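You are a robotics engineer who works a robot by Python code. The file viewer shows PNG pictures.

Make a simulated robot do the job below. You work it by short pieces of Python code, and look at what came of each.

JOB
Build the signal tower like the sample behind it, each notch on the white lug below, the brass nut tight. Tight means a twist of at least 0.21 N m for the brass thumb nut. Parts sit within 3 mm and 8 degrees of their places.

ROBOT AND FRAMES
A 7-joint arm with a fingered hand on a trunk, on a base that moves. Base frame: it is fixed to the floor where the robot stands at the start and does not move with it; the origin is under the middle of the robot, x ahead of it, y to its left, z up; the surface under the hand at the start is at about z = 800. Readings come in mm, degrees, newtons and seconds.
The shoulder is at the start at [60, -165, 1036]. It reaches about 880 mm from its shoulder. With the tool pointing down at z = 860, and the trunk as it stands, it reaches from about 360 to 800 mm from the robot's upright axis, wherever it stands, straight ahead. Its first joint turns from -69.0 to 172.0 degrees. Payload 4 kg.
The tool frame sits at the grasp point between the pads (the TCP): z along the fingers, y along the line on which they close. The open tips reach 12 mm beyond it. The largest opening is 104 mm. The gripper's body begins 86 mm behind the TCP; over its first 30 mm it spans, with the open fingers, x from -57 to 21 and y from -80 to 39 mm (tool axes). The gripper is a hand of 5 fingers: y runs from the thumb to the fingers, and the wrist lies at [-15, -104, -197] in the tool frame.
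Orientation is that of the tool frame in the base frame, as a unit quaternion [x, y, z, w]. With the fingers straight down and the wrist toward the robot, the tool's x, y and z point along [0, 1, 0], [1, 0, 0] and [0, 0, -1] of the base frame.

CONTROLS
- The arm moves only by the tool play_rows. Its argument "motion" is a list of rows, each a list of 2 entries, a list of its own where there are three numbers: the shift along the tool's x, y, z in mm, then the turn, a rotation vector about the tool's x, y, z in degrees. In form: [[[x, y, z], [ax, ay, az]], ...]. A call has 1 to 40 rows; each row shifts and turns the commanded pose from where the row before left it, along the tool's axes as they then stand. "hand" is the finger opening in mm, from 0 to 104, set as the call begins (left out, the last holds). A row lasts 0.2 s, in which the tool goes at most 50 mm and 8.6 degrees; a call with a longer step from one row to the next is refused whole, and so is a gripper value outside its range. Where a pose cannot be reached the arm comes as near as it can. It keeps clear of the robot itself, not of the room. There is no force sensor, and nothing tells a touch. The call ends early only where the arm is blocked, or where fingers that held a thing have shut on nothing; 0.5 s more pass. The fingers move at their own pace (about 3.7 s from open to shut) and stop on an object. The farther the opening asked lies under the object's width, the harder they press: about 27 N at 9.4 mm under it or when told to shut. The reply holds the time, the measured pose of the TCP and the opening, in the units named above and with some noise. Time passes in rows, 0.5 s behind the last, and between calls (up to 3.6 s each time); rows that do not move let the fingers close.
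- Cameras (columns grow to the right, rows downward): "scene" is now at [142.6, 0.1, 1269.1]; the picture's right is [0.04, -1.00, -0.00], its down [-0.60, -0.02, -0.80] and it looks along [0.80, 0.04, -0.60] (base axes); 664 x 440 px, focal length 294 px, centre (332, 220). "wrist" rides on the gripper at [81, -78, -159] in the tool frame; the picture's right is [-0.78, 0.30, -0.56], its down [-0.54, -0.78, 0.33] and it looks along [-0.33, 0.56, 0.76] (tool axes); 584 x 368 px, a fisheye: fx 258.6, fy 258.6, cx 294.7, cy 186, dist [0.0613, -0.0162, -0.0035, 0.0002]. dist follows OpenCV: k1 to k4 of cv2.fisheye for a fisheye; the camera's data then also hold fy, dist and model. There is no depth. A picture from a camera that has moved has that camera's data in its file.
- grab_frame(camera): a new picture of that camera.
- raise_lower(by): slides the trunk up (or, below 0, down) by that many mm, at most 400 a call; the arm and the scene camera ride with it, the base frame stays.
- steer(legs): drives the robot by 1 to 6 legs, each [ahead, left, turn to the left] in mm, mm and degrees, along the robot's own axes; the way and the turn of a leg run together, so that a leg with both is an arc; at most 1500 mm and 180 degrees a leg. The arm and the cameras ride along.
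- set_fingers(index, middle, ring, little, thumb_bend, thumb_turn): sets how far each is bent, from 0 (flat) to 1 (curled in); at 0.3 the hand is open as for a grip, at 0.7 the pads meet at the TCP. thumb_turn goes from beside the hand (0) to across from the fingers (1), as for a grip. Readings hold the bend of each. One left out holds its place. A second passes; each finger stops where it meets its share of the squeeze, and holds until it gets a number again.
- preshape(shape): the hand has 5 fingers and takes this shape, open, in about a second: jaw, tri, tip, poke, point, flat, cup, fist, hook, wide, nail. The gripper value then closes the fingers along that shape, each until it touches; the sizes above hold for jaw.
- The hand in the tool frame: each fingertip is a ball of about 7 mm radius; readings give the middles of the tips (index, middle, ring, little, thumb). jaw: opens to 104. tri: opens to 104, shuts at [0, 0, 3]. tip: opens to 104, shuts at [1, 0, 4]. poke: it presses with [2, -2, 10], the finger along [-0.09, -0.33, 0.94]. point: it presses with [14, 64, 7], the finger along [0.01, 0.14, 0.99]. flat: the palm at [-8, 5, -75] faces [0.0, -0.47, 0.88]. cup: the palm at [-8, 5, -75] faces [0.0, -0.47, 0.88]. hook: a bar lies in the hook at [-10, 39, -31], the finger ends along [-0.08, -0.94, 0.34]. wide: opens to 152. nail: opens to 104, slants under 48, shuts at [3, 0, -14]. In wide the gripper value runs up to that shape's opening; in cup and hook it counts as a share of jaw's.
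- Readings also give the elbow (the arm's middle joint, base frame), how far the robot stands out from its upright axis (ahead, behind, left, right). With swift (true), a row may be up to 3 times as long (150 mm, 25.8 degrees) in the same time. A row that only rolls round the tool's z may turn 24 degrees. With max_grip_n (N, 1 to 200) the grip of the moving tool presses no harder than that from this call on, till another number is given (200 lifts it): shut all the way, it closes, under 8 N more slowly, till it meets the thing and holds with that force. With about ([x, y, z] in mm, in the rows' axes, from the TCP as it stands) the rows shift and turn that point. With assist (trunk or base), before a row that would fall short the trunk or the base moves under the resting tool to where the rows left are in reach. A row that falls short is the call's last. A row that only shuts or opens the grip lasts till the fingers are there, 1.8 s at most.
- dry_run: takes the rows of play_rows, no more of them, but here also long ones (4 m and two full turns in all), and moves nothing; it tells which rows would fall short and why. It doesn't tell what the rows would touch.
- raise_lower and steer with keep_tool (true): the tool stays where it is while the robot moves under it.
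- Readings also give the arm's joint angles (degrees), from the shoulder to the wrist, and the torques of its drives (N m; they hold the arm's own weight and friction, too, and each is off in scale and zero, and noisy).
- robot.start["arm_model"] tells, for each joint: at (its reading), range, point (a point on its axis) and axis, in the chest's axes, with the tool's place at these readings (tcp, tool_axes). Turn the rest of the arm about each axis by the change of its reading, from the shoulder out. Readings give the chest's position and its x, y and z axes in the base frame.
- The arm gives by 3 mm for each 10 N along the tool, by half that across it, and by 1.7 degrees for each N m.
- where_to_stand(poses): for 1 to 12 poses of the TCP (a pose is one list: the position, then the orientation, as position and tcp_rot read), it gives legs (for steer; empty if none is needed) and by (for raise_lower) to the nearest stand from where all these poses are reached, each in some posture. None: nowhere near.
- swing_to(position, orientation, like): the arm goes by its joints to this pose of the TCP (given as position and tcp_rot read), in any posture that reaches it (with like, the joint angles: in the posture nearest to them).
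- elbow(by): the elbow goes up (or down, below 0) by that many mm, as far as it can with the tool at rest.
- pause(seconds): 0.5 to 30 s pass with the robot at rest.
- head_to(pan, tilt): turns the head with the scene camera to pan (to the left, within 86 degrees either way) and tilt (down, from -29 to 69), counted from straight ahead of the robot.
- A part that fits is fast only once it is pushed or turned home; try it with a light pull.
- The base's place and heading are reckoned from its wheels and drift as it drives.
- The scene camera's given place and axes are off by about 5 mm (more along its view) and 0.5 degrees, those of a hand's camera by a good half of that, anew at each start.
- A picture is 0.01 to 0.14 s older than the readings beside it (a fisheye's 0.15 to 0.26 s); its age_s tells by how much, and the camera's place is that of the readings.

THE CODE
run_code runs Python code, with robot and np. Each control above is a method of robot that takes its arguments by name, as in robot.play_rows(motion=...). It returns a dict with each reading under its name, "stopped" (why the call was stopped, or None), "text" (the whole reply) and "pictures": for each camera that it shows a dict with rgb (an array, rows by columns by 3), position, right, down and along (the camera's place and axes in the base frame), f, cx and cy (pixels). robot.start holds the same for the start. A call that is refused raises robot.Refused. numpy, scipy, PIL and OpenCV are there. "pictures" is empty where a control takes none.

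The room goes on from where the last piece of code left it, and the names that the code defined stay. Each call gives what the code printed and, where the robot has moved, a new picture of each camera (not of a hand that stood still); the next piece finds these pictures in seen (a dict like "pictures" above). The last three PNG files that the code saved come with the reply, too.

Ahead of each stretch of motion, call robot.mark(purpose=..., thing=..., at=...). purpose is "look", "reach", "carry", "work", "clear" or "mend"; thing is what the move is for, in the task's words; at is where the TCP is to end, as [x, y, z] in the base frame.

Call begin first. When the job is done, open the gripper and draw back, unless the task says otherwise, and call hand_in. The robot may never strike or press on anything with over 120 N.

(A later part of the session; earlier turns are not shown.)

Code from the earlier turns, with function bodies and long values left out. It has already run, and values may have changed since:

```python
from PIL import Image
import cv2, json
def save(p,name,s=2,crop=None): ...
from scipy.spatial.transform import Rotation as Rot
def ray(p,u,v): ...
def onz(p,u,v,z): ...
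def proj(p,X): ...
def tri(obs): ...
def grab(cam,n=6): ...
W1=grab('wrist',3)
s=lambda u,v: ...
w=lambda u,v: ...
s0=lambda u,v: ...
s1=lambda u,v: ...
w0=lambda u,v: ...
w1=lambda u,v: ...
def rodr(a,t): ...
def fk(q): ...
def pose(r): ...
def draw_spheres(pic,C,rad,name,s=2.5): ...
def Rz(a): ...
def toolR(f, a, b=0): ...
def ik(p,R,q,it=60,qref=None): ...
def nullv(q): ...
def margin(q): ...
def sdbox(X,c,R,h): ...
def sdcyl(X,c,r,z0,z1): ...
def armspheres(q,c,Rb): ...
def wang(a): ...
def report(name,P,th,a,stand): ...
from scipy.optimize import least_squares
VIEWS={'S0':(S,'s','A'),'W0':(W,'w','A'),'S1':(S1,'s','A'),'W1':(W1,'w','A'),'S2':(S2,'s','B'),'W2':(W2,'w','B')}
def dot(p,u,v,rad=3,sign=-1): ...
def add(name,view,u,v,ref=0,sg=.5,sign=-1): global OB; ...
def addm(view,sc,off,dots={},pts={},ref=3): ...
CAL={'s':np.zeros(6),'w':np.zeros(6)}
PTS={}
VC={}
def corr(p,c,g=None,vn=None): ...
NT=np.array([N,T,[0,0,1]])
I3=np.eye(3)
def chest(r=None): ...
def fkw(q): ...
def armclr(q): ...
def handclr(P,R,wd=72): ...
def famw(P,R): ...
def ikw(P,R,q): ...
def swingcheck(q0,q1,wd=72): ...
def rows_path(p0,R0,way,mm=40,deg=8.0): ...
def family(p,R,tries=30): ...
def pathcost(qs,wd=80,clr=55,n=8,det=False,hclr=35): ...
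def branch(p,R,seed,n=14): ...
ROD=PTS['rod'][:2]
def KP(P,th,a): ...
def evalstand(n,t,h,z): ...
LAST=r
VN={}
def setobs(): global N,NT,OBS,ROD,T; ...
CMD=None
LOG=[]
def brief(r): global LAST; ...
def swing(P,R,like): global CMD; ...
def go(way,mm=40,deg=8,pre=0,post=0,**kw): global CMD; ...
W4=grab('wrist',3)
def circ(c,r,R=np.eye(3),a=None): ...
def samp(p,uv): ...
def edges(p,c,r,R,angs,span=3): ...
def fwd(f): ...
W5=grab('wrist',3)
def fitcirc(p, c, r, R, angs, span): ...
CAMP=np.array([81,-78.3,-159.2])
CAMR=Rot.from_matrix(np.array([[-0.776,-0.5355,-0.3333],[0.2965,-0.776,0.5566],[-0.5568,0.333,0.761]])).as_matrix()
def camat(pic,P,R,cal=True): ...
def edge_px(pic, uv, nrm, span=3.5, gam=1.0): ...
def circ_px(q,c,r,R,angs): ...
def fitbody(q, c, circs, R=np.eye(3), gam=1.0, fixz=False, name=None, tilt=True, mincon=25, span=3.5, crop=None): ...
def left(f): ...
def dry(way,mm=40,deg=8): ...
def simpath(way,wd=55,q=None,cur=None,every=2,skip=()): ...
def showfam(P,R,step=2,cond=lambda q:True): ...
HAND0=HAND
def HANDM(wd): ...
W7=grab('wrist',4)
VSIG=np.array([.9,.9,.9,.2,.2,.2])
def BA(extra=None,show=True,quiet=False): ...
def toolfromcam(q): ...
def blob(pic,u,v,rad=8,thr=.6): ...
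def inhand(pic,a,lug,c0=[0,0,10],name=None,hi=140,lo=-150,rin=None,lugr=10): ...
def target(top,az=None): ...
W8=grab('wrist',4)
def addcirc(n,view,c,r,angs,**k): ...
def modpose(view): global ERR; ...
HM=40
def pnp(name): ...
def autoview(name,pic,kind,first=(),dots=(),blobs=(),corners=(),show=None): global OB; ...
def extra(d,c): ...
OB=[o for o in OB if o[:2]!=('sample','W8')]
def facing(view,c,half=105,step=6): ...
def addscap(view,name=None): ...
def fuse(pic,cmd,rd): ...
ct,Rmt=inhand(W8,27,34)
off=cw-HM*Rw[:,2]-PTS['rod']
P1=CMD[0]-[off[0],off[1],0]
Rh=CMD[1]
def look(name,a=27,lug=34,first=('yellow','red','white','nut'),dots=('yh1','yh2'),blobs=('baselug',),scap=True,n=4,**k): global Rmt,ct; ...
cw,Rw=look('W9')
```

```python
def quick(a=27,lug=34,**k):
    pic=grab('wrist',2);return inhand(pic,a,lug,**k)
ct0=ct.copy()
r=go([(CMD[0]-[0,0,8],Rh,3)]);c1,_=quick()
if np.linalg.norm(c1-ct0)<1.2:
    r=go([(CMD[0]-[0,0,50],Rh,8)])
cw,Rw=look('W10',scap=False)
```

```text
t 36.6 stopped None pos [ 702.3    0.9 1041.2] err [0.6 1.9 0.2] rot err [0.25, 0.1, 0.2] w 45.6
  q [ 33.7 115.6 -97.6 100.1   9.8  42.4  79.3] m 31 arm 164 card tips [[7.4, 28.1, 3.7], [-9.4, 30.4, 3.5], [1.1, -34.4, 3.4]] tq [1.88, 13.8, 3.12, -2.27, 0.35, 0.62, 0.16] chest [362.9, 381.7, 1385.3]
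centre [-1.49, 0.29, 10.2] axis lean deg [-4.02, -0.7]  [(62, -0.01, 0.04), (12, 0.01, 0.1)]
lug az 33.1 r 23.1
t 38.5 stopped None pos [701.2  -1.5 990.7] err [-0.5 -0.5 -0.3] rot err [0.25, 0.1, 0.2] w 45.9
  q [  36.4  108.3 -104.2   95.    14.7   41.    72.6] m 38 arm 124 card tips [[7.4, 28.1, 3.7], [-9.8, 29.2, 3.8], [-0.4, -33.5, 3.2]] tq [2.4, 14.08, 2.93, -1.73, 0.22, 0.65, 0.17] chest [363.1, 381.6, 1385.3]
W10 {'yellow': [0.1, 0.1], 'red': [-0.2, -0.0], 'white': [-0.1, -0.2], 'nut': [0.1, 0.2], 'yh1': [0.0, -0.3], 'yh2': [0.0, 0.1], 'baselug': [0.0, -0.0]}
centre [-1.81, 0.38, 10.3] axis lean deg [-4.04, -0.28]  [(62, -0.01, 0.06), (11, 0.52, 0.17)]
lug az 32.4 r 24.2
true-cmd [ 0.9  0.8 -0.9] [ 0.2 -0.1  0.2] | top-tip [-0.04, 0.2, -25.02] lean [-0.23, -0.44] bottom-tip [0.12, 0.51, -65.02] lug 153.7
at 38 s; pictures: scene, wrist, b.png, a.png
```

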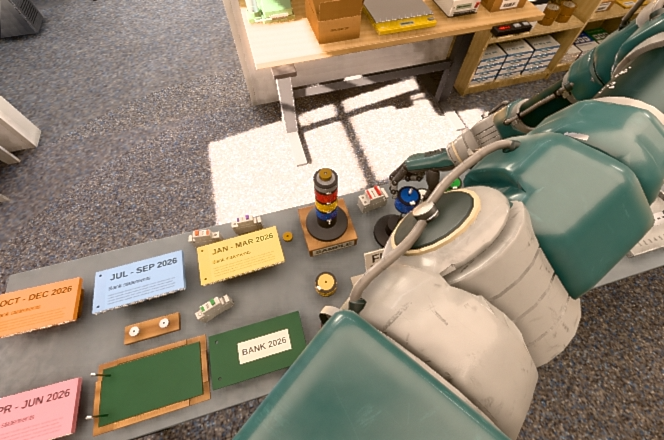

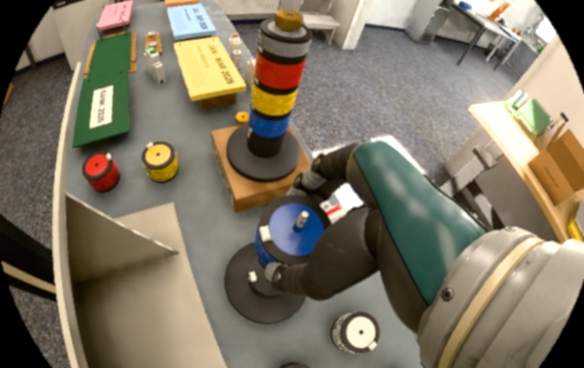

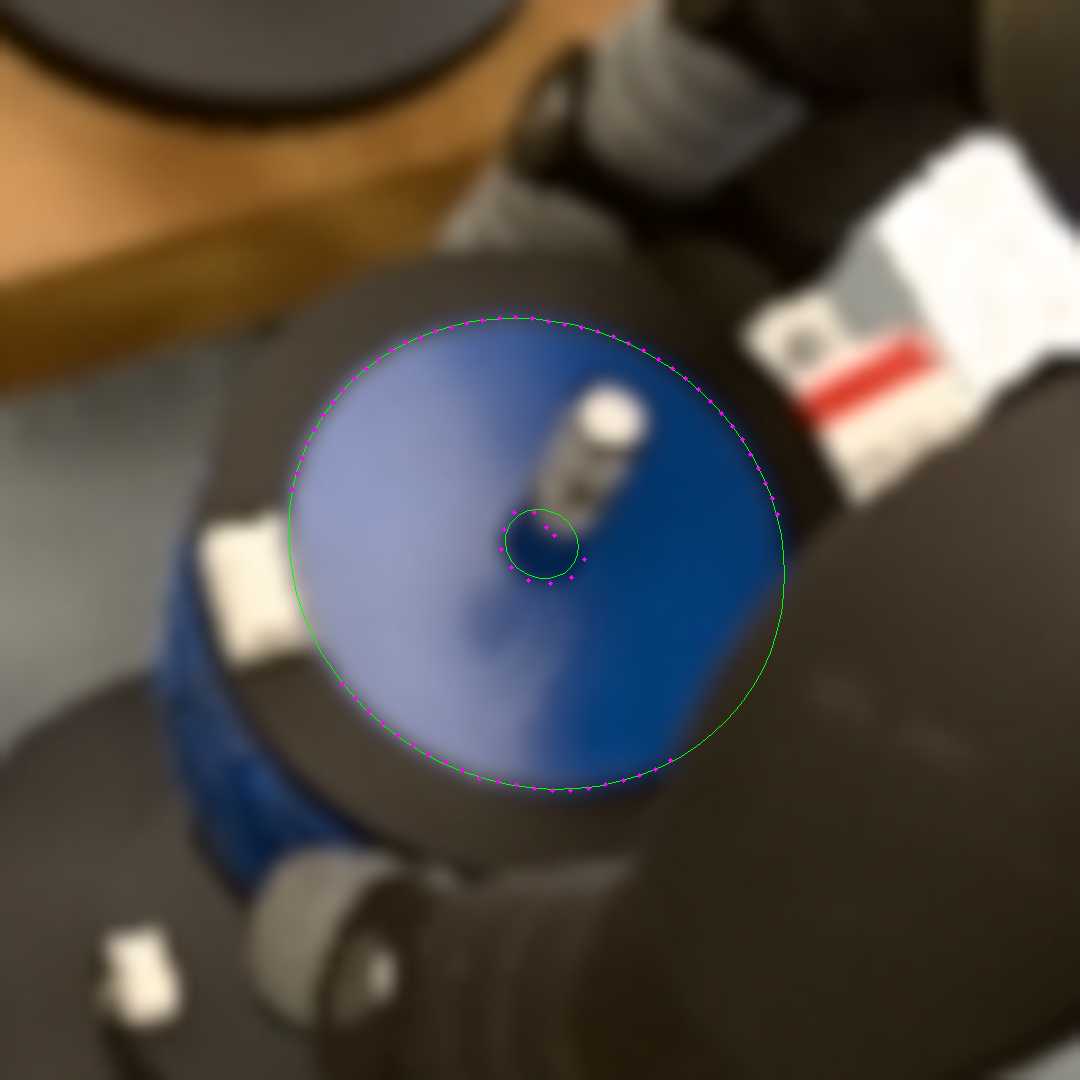

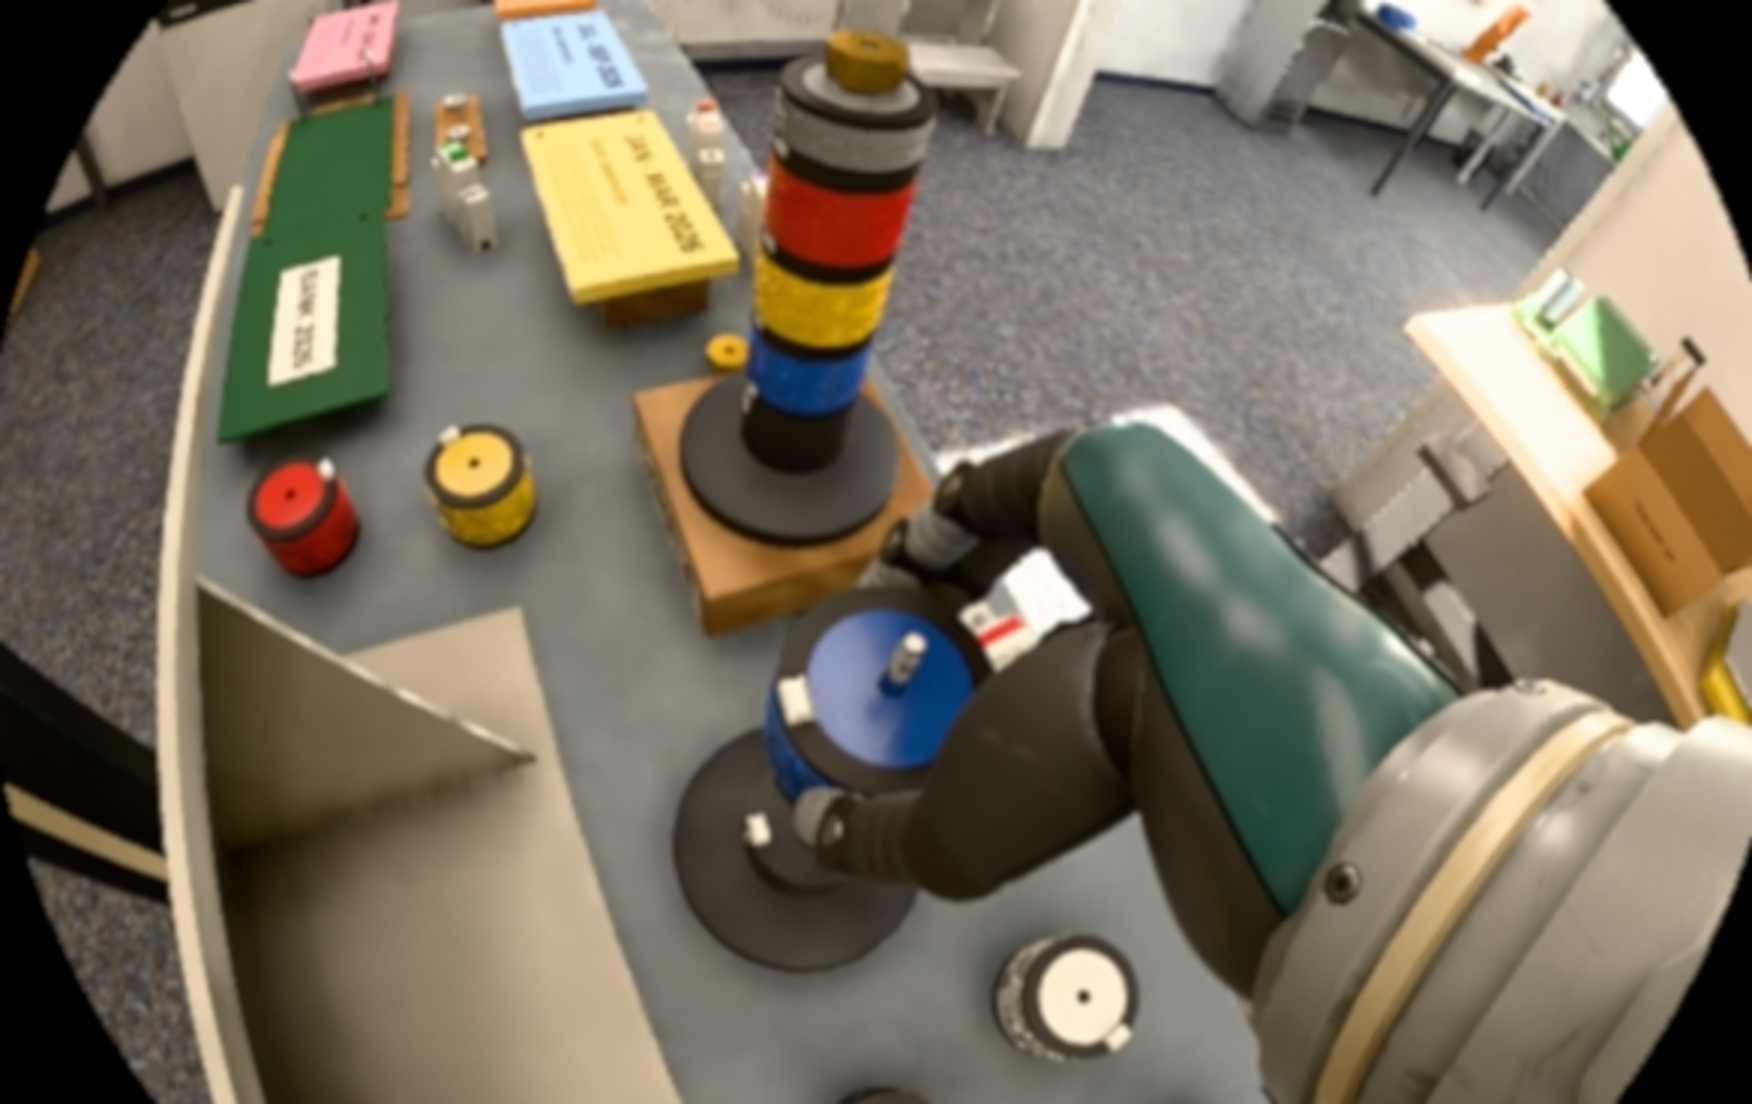

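```python
def about(c,ang,dz=0,cur=None):
    P,R=cur or CMD;c=np.r_[c[:2],0];return c+Rz(ang)@(P-c)+[0,0,dz],Rz(ang)@R
def axis_cmd(): return CMD[0]+CMD[1]@ct
r=go([about(axis_cmd(),1.2,-92)],mm=12)
cw,Rw=look('W11',scap=False,blobs=(),first=('yellow','red','white'),dots=('nut',))
```

```text
t 41.2 stopped None pos [701.8  -1.6 898.6] err [ 0.1 -0.6 -0.4] rot err [0.1, -0.08, 0.09] w 46.4
  q [  37.1   92.9 -114.7   81.7   29.4   43.6   58.5] m 32 arm 73 card tips [[8.2, 29.1, 4.3], [-9.2, 30.6, 4.0], [-0.6, -32.5, 3.4]] tq [2.81, 14.37, 1.48, -2.65, 0.17, 0.82, 0.13] chest [363.3, 381.9, 1385.3]
W11 {'yellow': [-0.1, 0.1], 'red': [0.0, -0.1], 'white': [-0.0, -0.2], 'nut': [0.1, 0.3]}
centre [-2.12, 0.21, 10.4] axis lean deg [-4.08, -0.34]  [(62, 0.01, 0.06), (10, 0.84, 0.27)]
lug az 33.8 r 24.3
true-cmd [ 1.1  0.4 -2.1] [-0.1  0.1  0.1] | top-tip [0.51, -0.38, -118.0] lean [0.05, -0.14] bottom-tip [0.47, -0.28, -158.0] lug 156.1
at 41 s; pictures: scene, wrist, b.png, a.png
```

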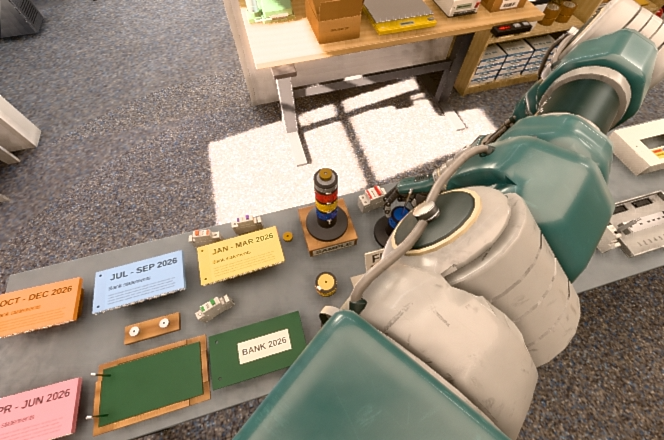

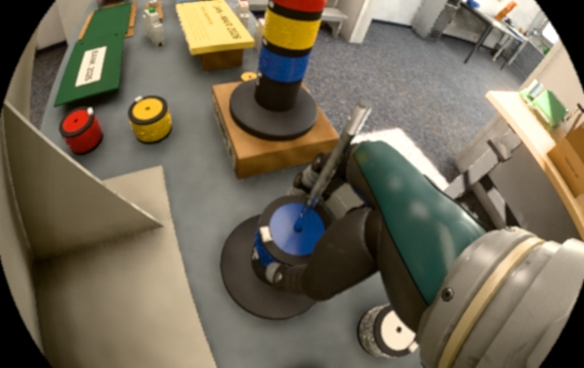

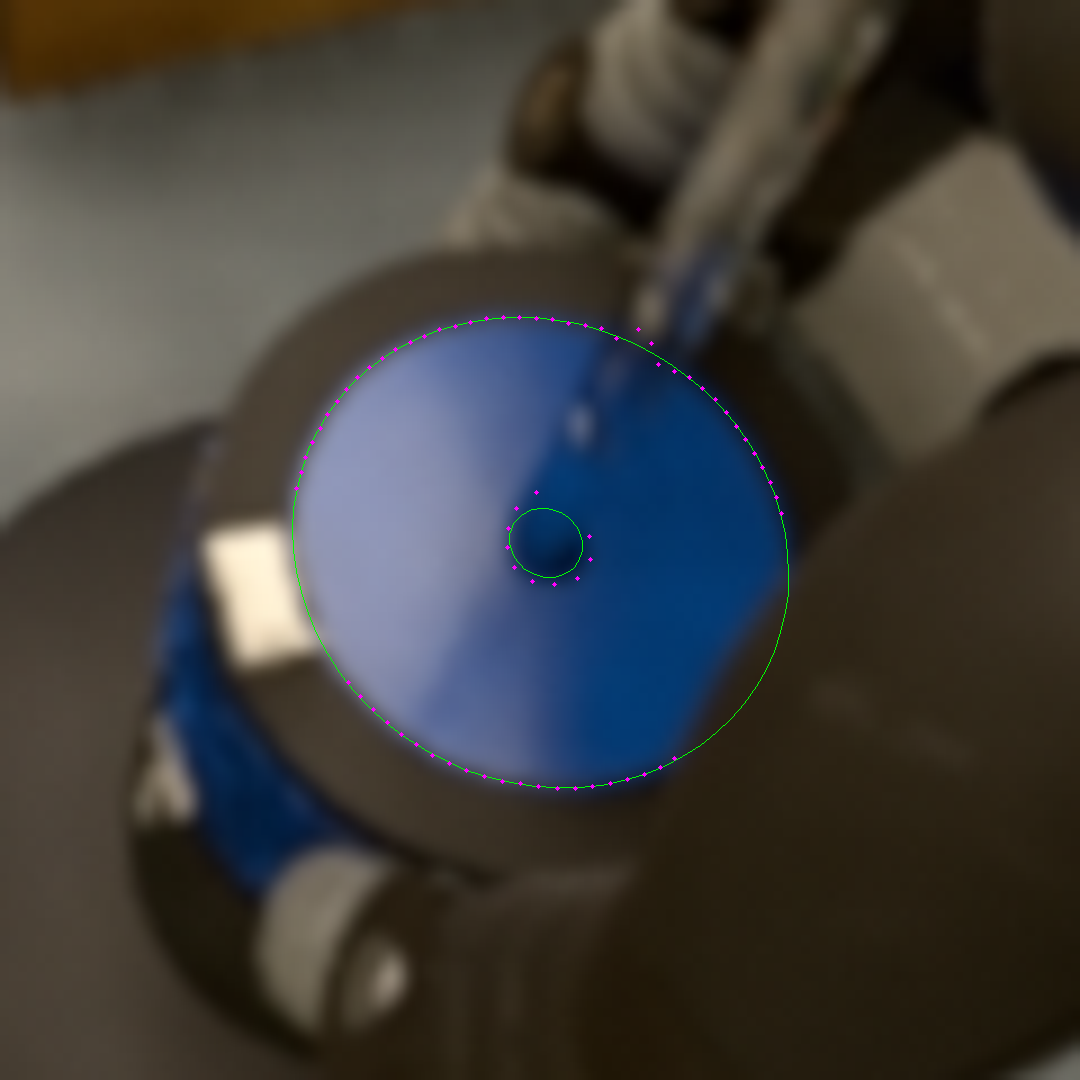

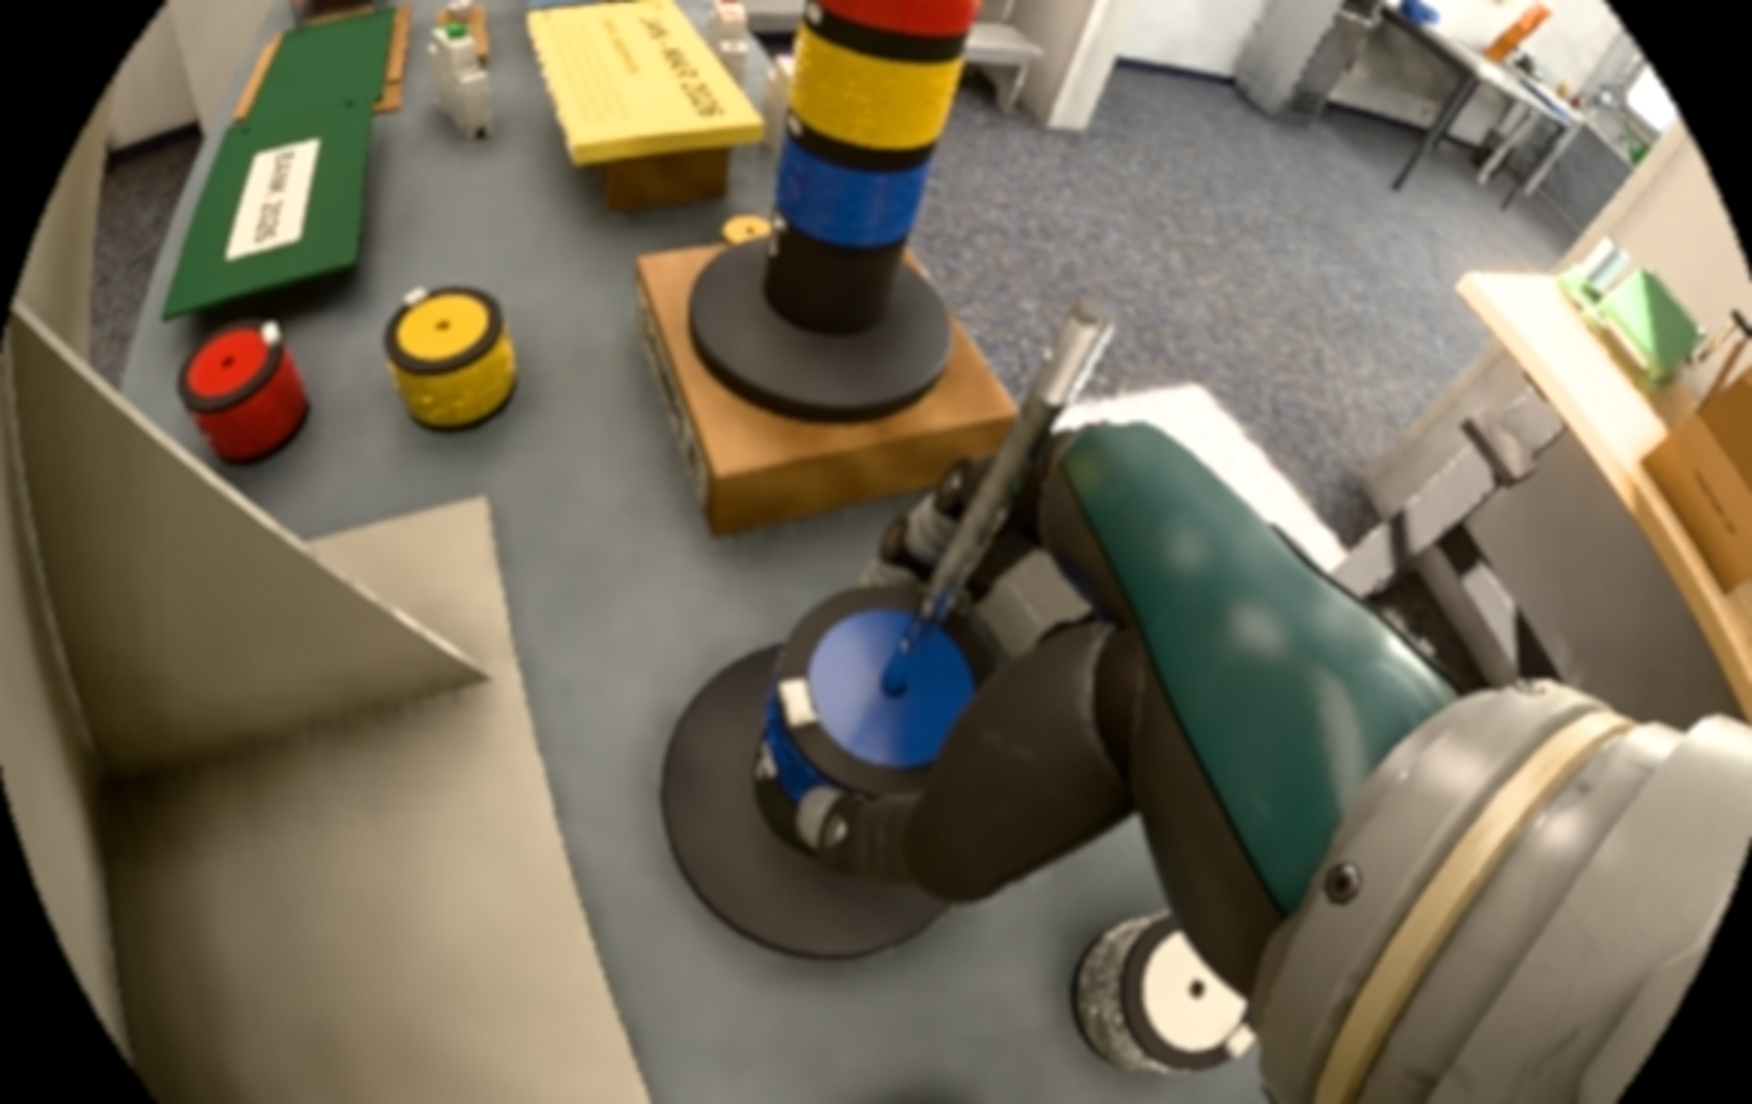

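```python
r=go([about(axis_cmd(),-0.4,-9.5)],mm=2.5)
cw,Rw=look('W12',scap=False,blobs=(),first=('yellow','red','white'),dots=());print(cw)
save(VIEWS['W12'][0],'c.png',10,(320,70,410,160))
```

```text
t 42.3 stopped None pos [703.2  -0.1 890. ] err [1.5 0.9 0.5] rot err [0.2, 0.05, -0.02] w 46.6
  q [  36.4   91.2 -115.4   80.1   31.9   44.4   57. ] m 31 arm 68 card tips [[8.2, 29.1, 4.3], [-9.2, 30.6, 4.0], [-0.6, -32.5, 3.4]] tq [2.64, 14.57, 0.84, -2.68, -0.03, 0.21, 0.0] chest [361.6, 384.2, 1385.5]
W12 {'yellow': [0.0, 0.1], 'red': [-0.0, -0.1], 'white': [0.1, -0.0]}
centre [-2.17, 0.17, 10.54] axis lean deg [-5.16, -0.23]  [(62, -0.0, 0.06), (10, 1.0, 0.16)]
lug az 32.2 r 24.1
true-cmd [1.3 0.4 1. ] [ 0.1 -0.1 -0. ] | top-tip [0.69, -0.4, -124.35] lean [0.38, -1.29] bottom-tip [0.42, 0.5, -164.34] lug 154.1
[703.5  -2.  901.1]
at 42 s; pictures: scene, wrist, b.png, a.png, c.png
```

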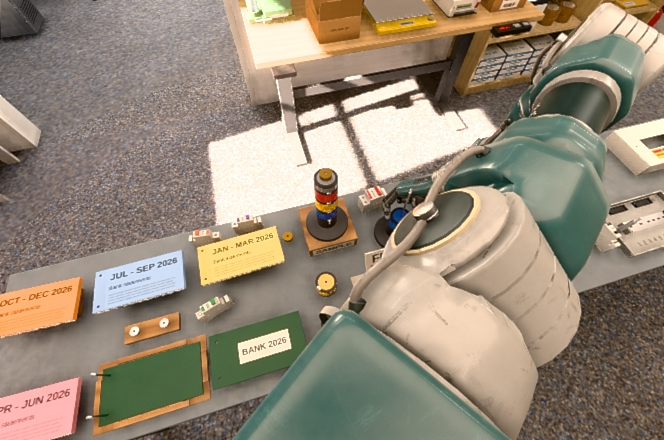

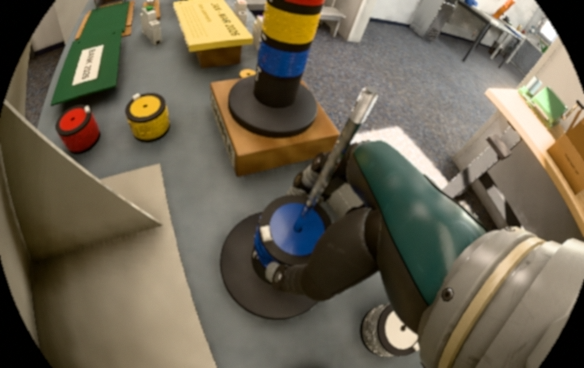

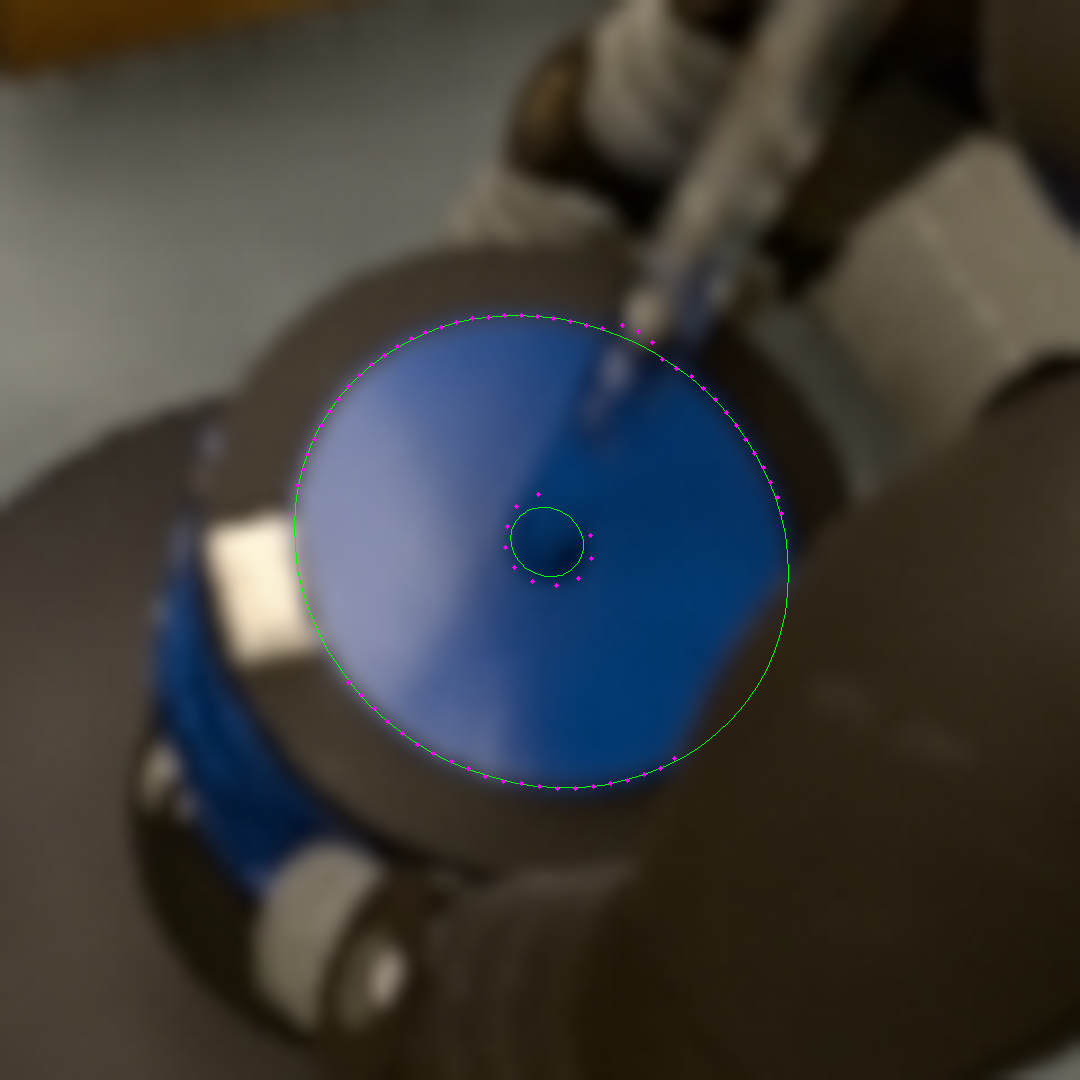

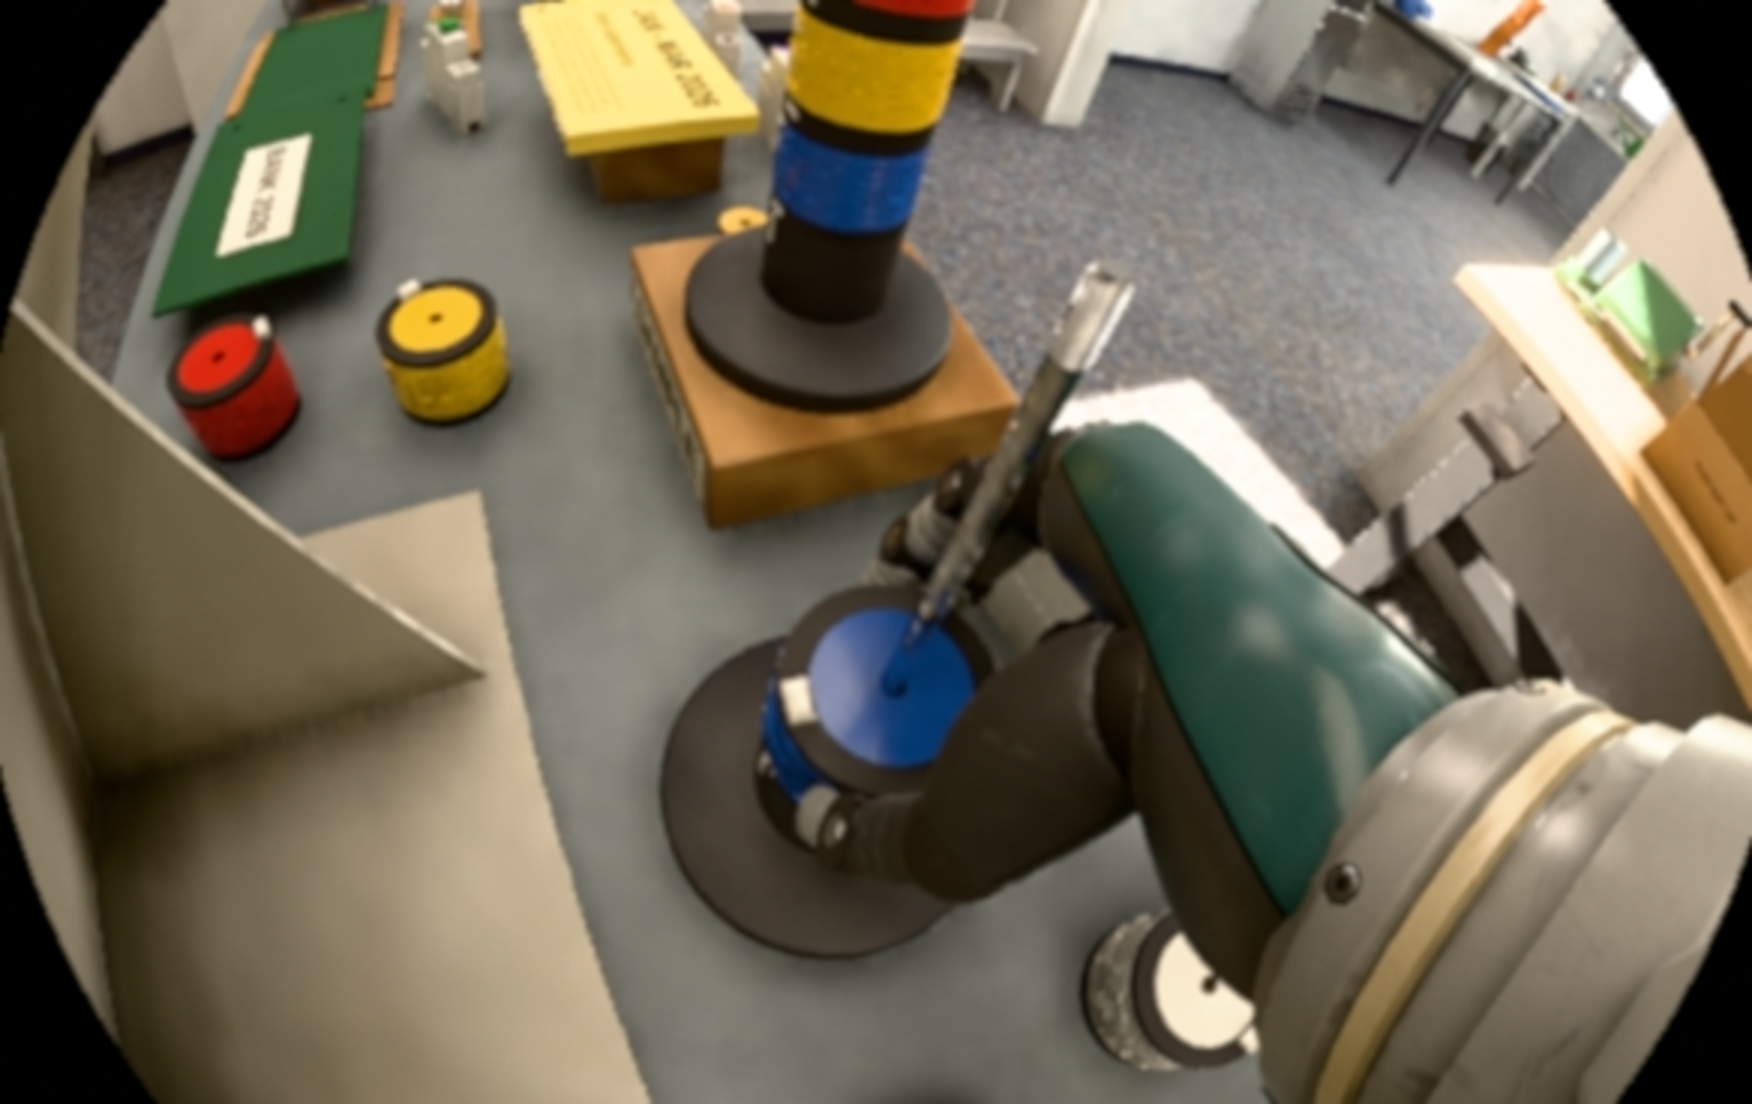

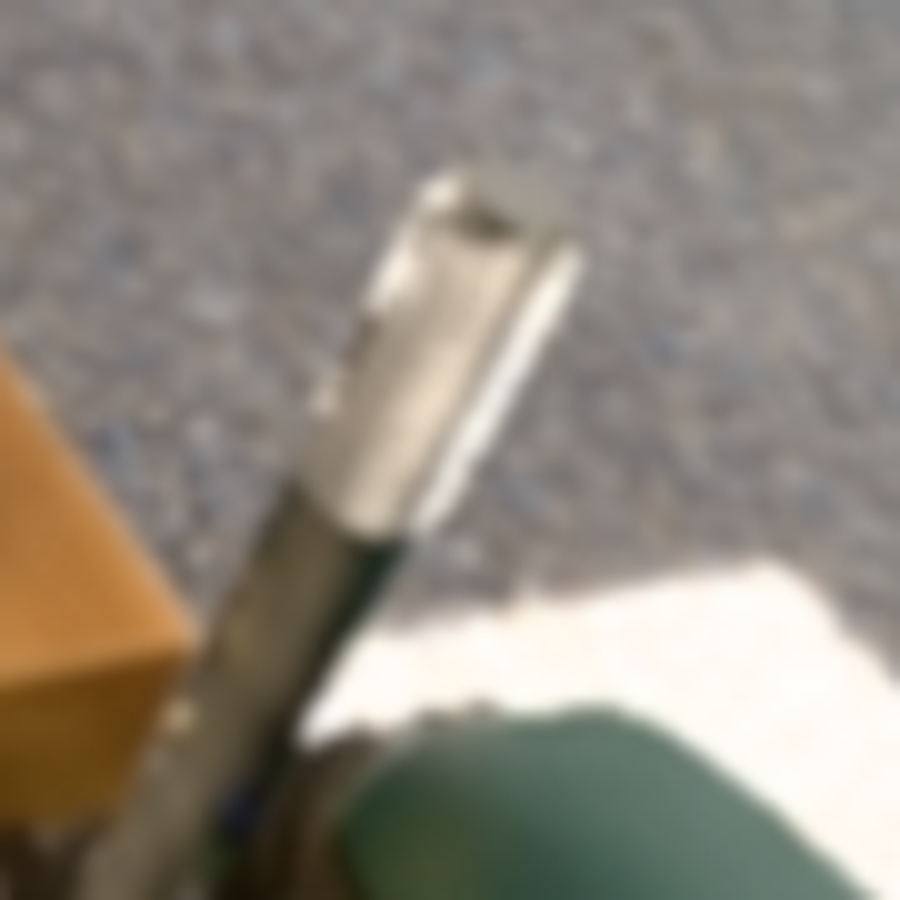

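```python
def unwrap(view,c,r,z0,z1,half=80,sc=8):
    q=VC[view];d=q['position']-np.r_[c[:2],0];a0=np.degrees(np.arctan2(d[1],d[0]));an=a0+np.linspace(-half,half,int(2*half*4)+1);zs=np.arange(z1,z0,-1/sc)
    X=np.stack([circ(np.r_[c[:2],z],r,I3,an) for z in zs]);uv=proj(q,X).astype(np.float32)-.5
    im=cv2.remap(q['rgb'],uv[...,0],uv[...,1],cv2.INTER_CUBIC);raw=im.copy();im=(255*(im/255.)**.7).astype(np.uint8)
    for a in np.arange(np.ceil(an[0]/20)*20,an[-1],20): x=int((a-an[0])*4);cv2.line(im,(x,0),(x,10),(255,0,255));cv2.putText(im,'%d'%(a%360),(x-12,24),0,.45,(255,0,255))
    for z in np.arange(np.ceil(z0/10)*10,z1,10): y=int((z1-z)*sc);cv2.line(im,(0,y),(10,y),(255,0,255));cv2.putText(im,'%d'%z,(12,y+4),0,.45,(255,0,255))
    cv2.putText(im,view,(300,45),0,.6,(0,255,0))
    return im,raw,an,zs
for v in('W4','W10','W11'):
    im,raw,an,zs=unwrap(v,PTS['scap'],27.4,880,1065);pr=raw[:,280:360].astype(float).mean(1);sat=pr.max(1)-pr.min(1)+.5*pr.mean(1);g=np.gradient(cv2.GaussianBlur(sat[:,None],(0,0),3)[:,0])
    from scipy.signal import find_peaks
    print(v,zs[find_peaks(np.abs(g),height=.8,distance=20)[0]])
ims=[unwrap(v,PTS['cap'],27.4,788,832)[0] for v in('W1','S2','W4','W5','W2','W2')]
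Image.fromarray(np.vstack([np.hstack(ims[i:i+2]) for i in(0,2,4)])).save('a.png')
im=W1['rgb'].copy();save({'rgb':(255*(im/255.)**.7).astype(np.uint8)},'b.png',14,(165,172,245,230))
```

```text
W4 [1022.1  994.4  985.   952.   944.9  942.4  910.2  907.1]
W10 [1058.9 1052.1 1036.2 1026.4  994.1  984.9  951.6  946.4  943.   910.4]
W11 [1004.2  994.1  984.2  951.6  944.6  942.1  910.   907. ]
at 42 s; pictures: a.png, b.png
```

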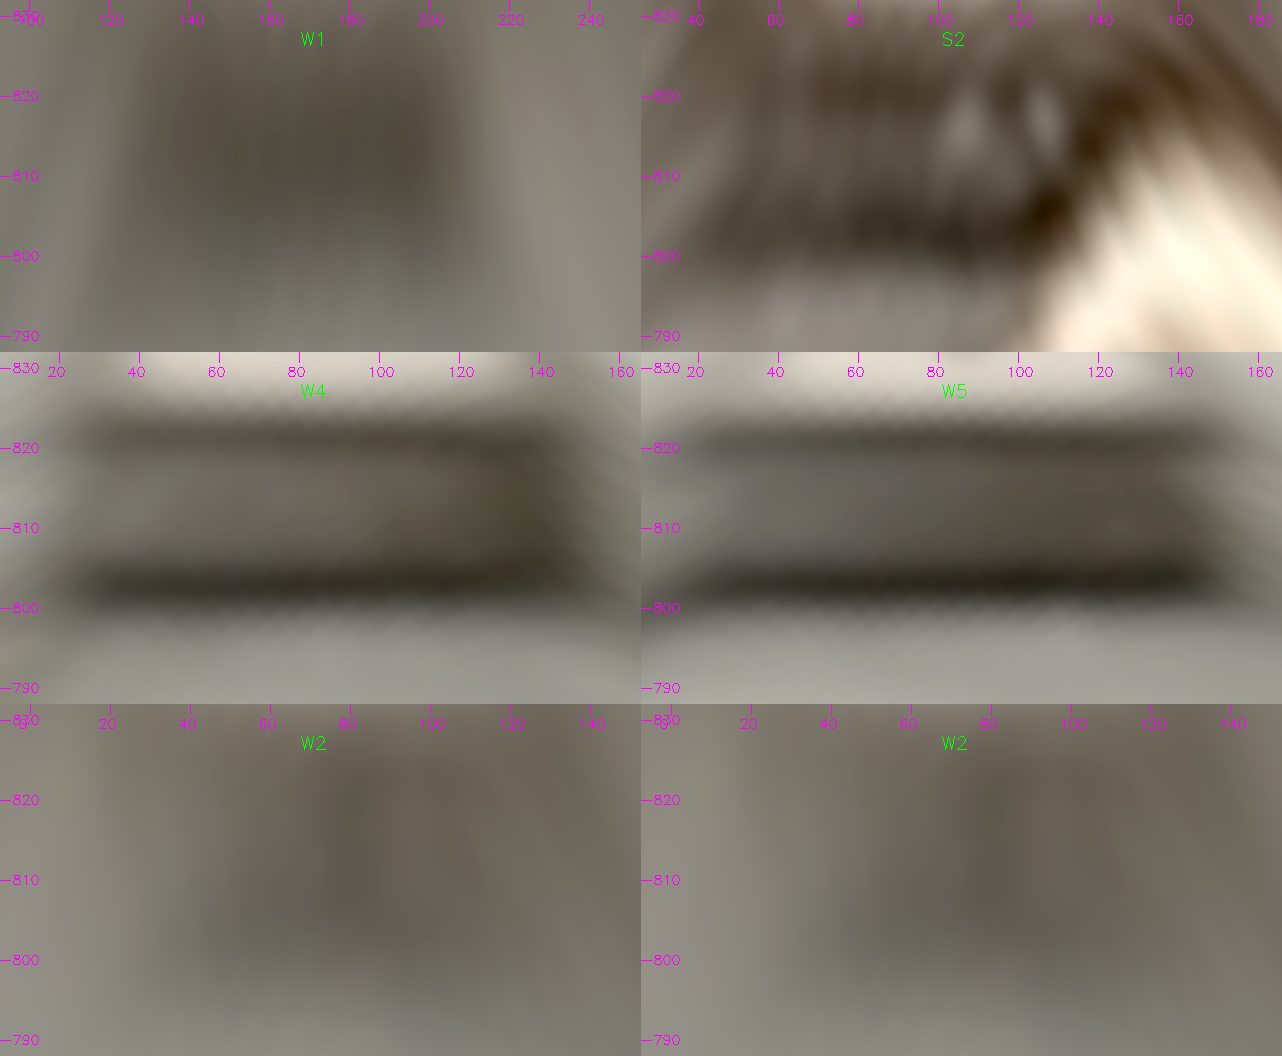

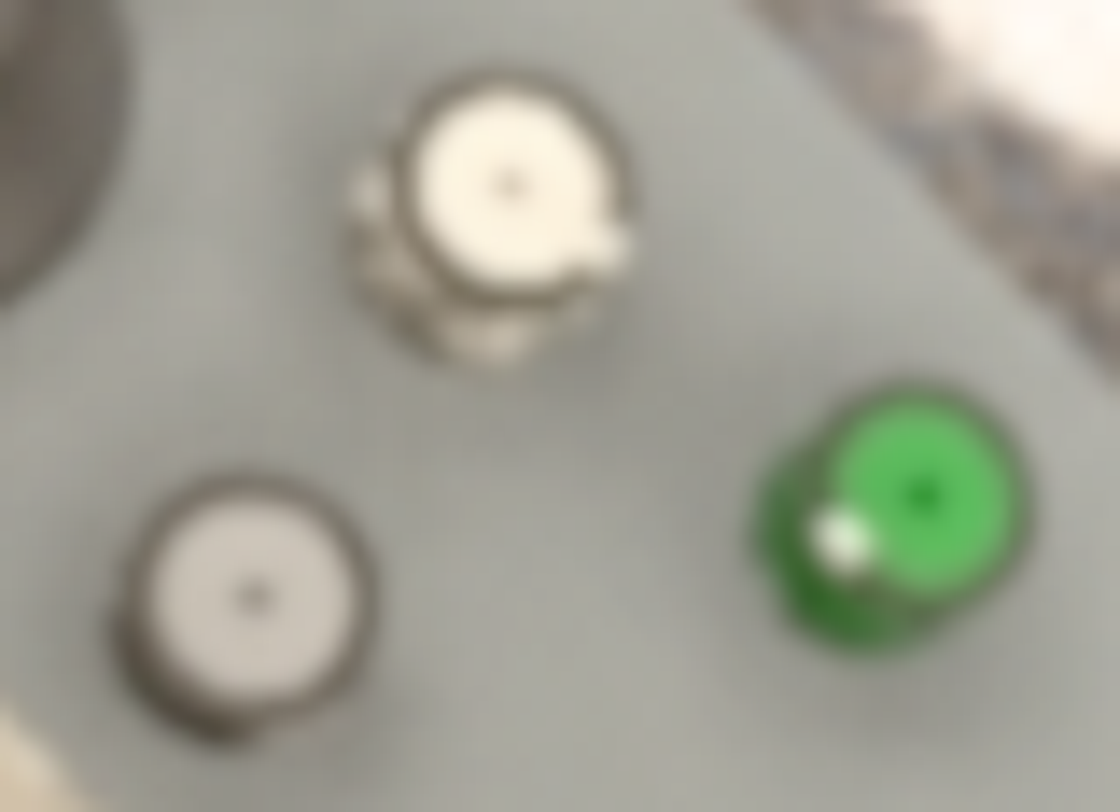

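```python
HM=42
for v in('W10','W11','W12'):
    autoview(v,VIEWS[v][0],'w',['yellow'],[],['yellug','redlug'] if v!='W12' else [])
for v in('W11',):
    for a,b in(('yellow','yellug'),('red','redlug')):
        o=[o for o in OB if o[:2]==(b,v)][0];d=onz(VC[v],o[2],o[3],PTS[a][2]+2)-PTS[a];print(a,np.degrees(np.arctan2(d[1],d[0])),np.hypot(*d[:2]))
HAND=HAND0
Py=np.r_[PTS['yellow'][:2],830]
for f in(-104,-96,-88):
    print(f,handclr(Py,toolR(f,26),70),handclr(np.r_[ROD,932],toolR(f+53,22),70))
fy=-94;Ry=toolR(fy,26);f0=122
way=[(CMD[0]+[0,0,30]-4*fwd(f0),CMD[1],15),(CMD[0]+[0,0,150]-8*fwd(f0),CMD[1],40),(NT.T@[660,230,1100],toolR(170,26)),(NT.T@[620,340,1120],toolR(225,26)),(NT.T@[590,430,1070],Ry),(Py+[8,5,90],Ry)]
q=simpath(way,70,every=3);dry(way,deg=8.55)
```

```text
W10 {'red': [-0.1, -0.0], 'white': [-0.1, -0.2], 'nut': [0.1, 0.2], 'yh1': [0.0, -0.3], 'yh2': [0.0, 0.2], 'baselug': [0.0, -0.0], 'yellow': [0.2, 0.2], 'yellug': [-0.0, 0.0], 'redlug': [-0.2, -0.1]}
W11 {'red': [0.0, -0.1], 'white': [-0.0, -0.2], 'nut': [0.2, 0.4], 'yellow': [-0.1, 0.1], 'yellug': [-0.7, -0.3], 'redlug': [0.4, -0.1]}
W12 {'red': [-0.0, -0.1], 'white': [0.1, -0.0], 'yellow': [0.0, 0.1]}
yellow 97.72377562351237 29.265331841781187
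red 8.392235291349 24.110964854203434
-104 {'card': 94, 'sample': 44, 'block': 39, 'ypad': 41, 'cover': 26, 'gbrk': 142, 'rbrk': 201, 'rod': 212} {'card': 66, 'sample': 22, 'block': 112, 'ypad': 255, 'cover': 310, 'gbrk': 367, 'rbrk': 67, 'rod': 14}
-96 {'card': 89, 'sample': 51, 'block': 41, 'ypad': 44, 'cover': 29, 'gbrk': 135, 'rbrk': 206, 'rod': 223} {'card': 59, 'sample': 38, 'block': 110, 'ypad': 257, 'cover': 305, 'gbrk': 367, 'rbrk': 71, 'rod': 14}
-88 {'card': 83, 'sample': 60, 'block': 43, 'ypad': 49, 'cover': 33, 'gbrk': 123, 'rbrk': 211, 'rod': 235} {'card': 43, 'sample': 55, 'block': 108, 'ypad': 261, 'cover': 302, 'gbrk': 371, 'rbrk': 75, 'rod': 14}
[676. 191. 904.] [  37.   93. -114.   81.   28.   44.   60.] m 32 rod 15 arm 76 card
[678. 190. 919.] [  38.   96. -113.   83.   25.   44.   63.] m 34 rod 16 arm 83 card
[679. 189. 979.] [  37.  106. -105.   91.   15.   43.   72.] m 41 rod 28 arm 119 card
[ 681.  187. 1039.] [ 34. 114. -97.  97.   9.  45.  80.] m 32 rod 32 arm 165 card
[ 670.  209. 1070.] [ 26. 113. -82.  96. -10.  58.  84.] m 33 rod 41 arm 213 card
[ 660.  230. 1100.] [ 22. 111. -67.  97. -26.  71.  86.] m 35 rod 63 arm 234 rod
[ 640.  285. 1110.] [ 20. 103. -50. 106. -45.  81.  92.] m 33 sample 61 arm 207 sample
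[ 620.  340. 1120.] [ 22.  85. -37. 115. -62. 101. 100.] m 13 card 57 arm 176 sample
[ 605.  385. 1095.] [ 29.  67. -40. 118. -74. 116. 102.] m 0 card 35 arm 143 sample
[ 590.  430. 1070.] [ 34.  52. -49. 119. -84. 126.  99.] m -10 card 44 arm 111 sample
[586. 433. 995.] [ 29.  49. -54. 112. -96. 120.  90.] m -4 card 55 arm 73 sample
[581. 435. 920.] [  25.   45.  -58.  102. -105.  113.   83.] m 2 sample 59 arm 44 sample
29 every row is in reach
at 42 s; pictures: scene, wrist
```

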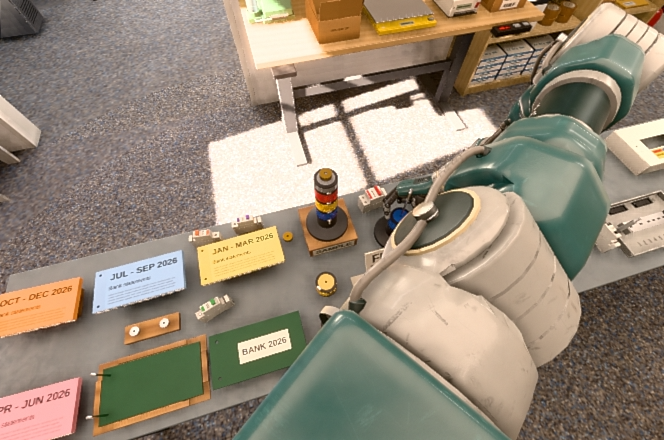

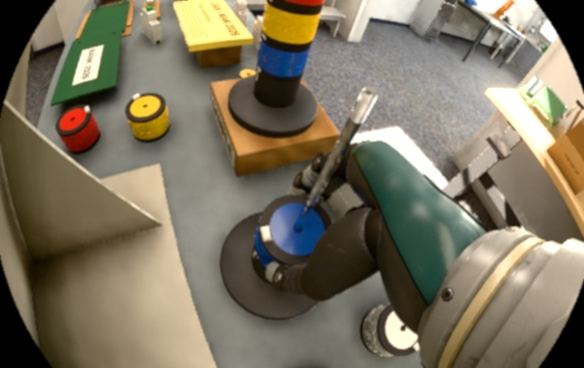

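```python
OB=[o for o in OB if not(o[1] in('W10','W11') and o[0] in('yellug','redlug'))]
way[-1]=(Py+[6,4,115],Ry);way[3]=(NT.T@[625,340,1120],toolR(225,20));way[4]=(NT.T@[595,435,1075],toolR(fy,20))
robot.mark(purpose="clear",thing="blue module",at=way[1][0].tolist())
r=go([],pre=1,hand=70)
pic=fuse(grab('wrist',3),CMD,LAST);autoview('W13',pic,'w',('yellow','red','white'));ct,Rmt=inhand(pic,27,34);cw,Rw=modpose('W13');print(cw)
if abs(cw[2]-901.5)<2.2:
    robot.mark(purpose="reach",thing="yellow module",at=Py.tolist())
    r=go(way,deg=8.55)
    W14=fuse(grab('wrist',4),CMD,LAST);save(W14,'a.png',3)
```

```text
t 43.9 stopped None pos [701.2  -2.1 889.6] err [-0.5 -1.1  0.1] rot err [0.05, 0.0, -0.01] w 69.7
  q [  36.4   91.2 -115.4   80.1   31.8   44.2   57. ] m 31 arm 69 card tips [[7.6, 40.8, 3.6], [-8.6, 41.8, 5.2], [0.1, -43.0, 3.5]] tq [3.41, 13.96, 1.55, -1.88, 0.08, 0.86, 0.15] chest [362.2, 380.7, 1385.8]
W13 {'yellow': [0.1, 0.1], 'red': [-0.0, -0.1], 'white': [-0.1, -0.1]}
centre [-1.49, 0.06, 11.7] axis lean deg [-3.67, -0.4]  [(61, 0.01, 0.06), (10, 0.55, 0.14)]
lug az 32.1 r 24.0
true-cmd [ 0.7  0.1 -1.6] [ 0.  -0.  -0.1] | top-tip [-0.21, 0.04, -125.79] lean [-0.22, 0.17] bottom-tip [-0.05, -0.08, -167.79] lug 153.9
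[702.6  -1.6 899.7]
t 50.9 stopped None pos [676.7 259.  944.7] err [ 0.1  2.2 -0.3] rot err [0.17, 0.1, 0.15] w 69.7
  q [ 45.5  51.3 -83.  106.2 -91.7 100.8  88.1] m 14 arm 61 sample tips [[7.6, 40.8, 3.6], [-8.6, 41.8, 5.2], [0.1, -43.0, 3.5]] tq [11.83, 4.77, 3.95, 2.25, 0.45, 0.51, 0.24] chest [362.7, 385.2, 1384.9]
at 51 s; pictures: scene, wrist, a.png
```

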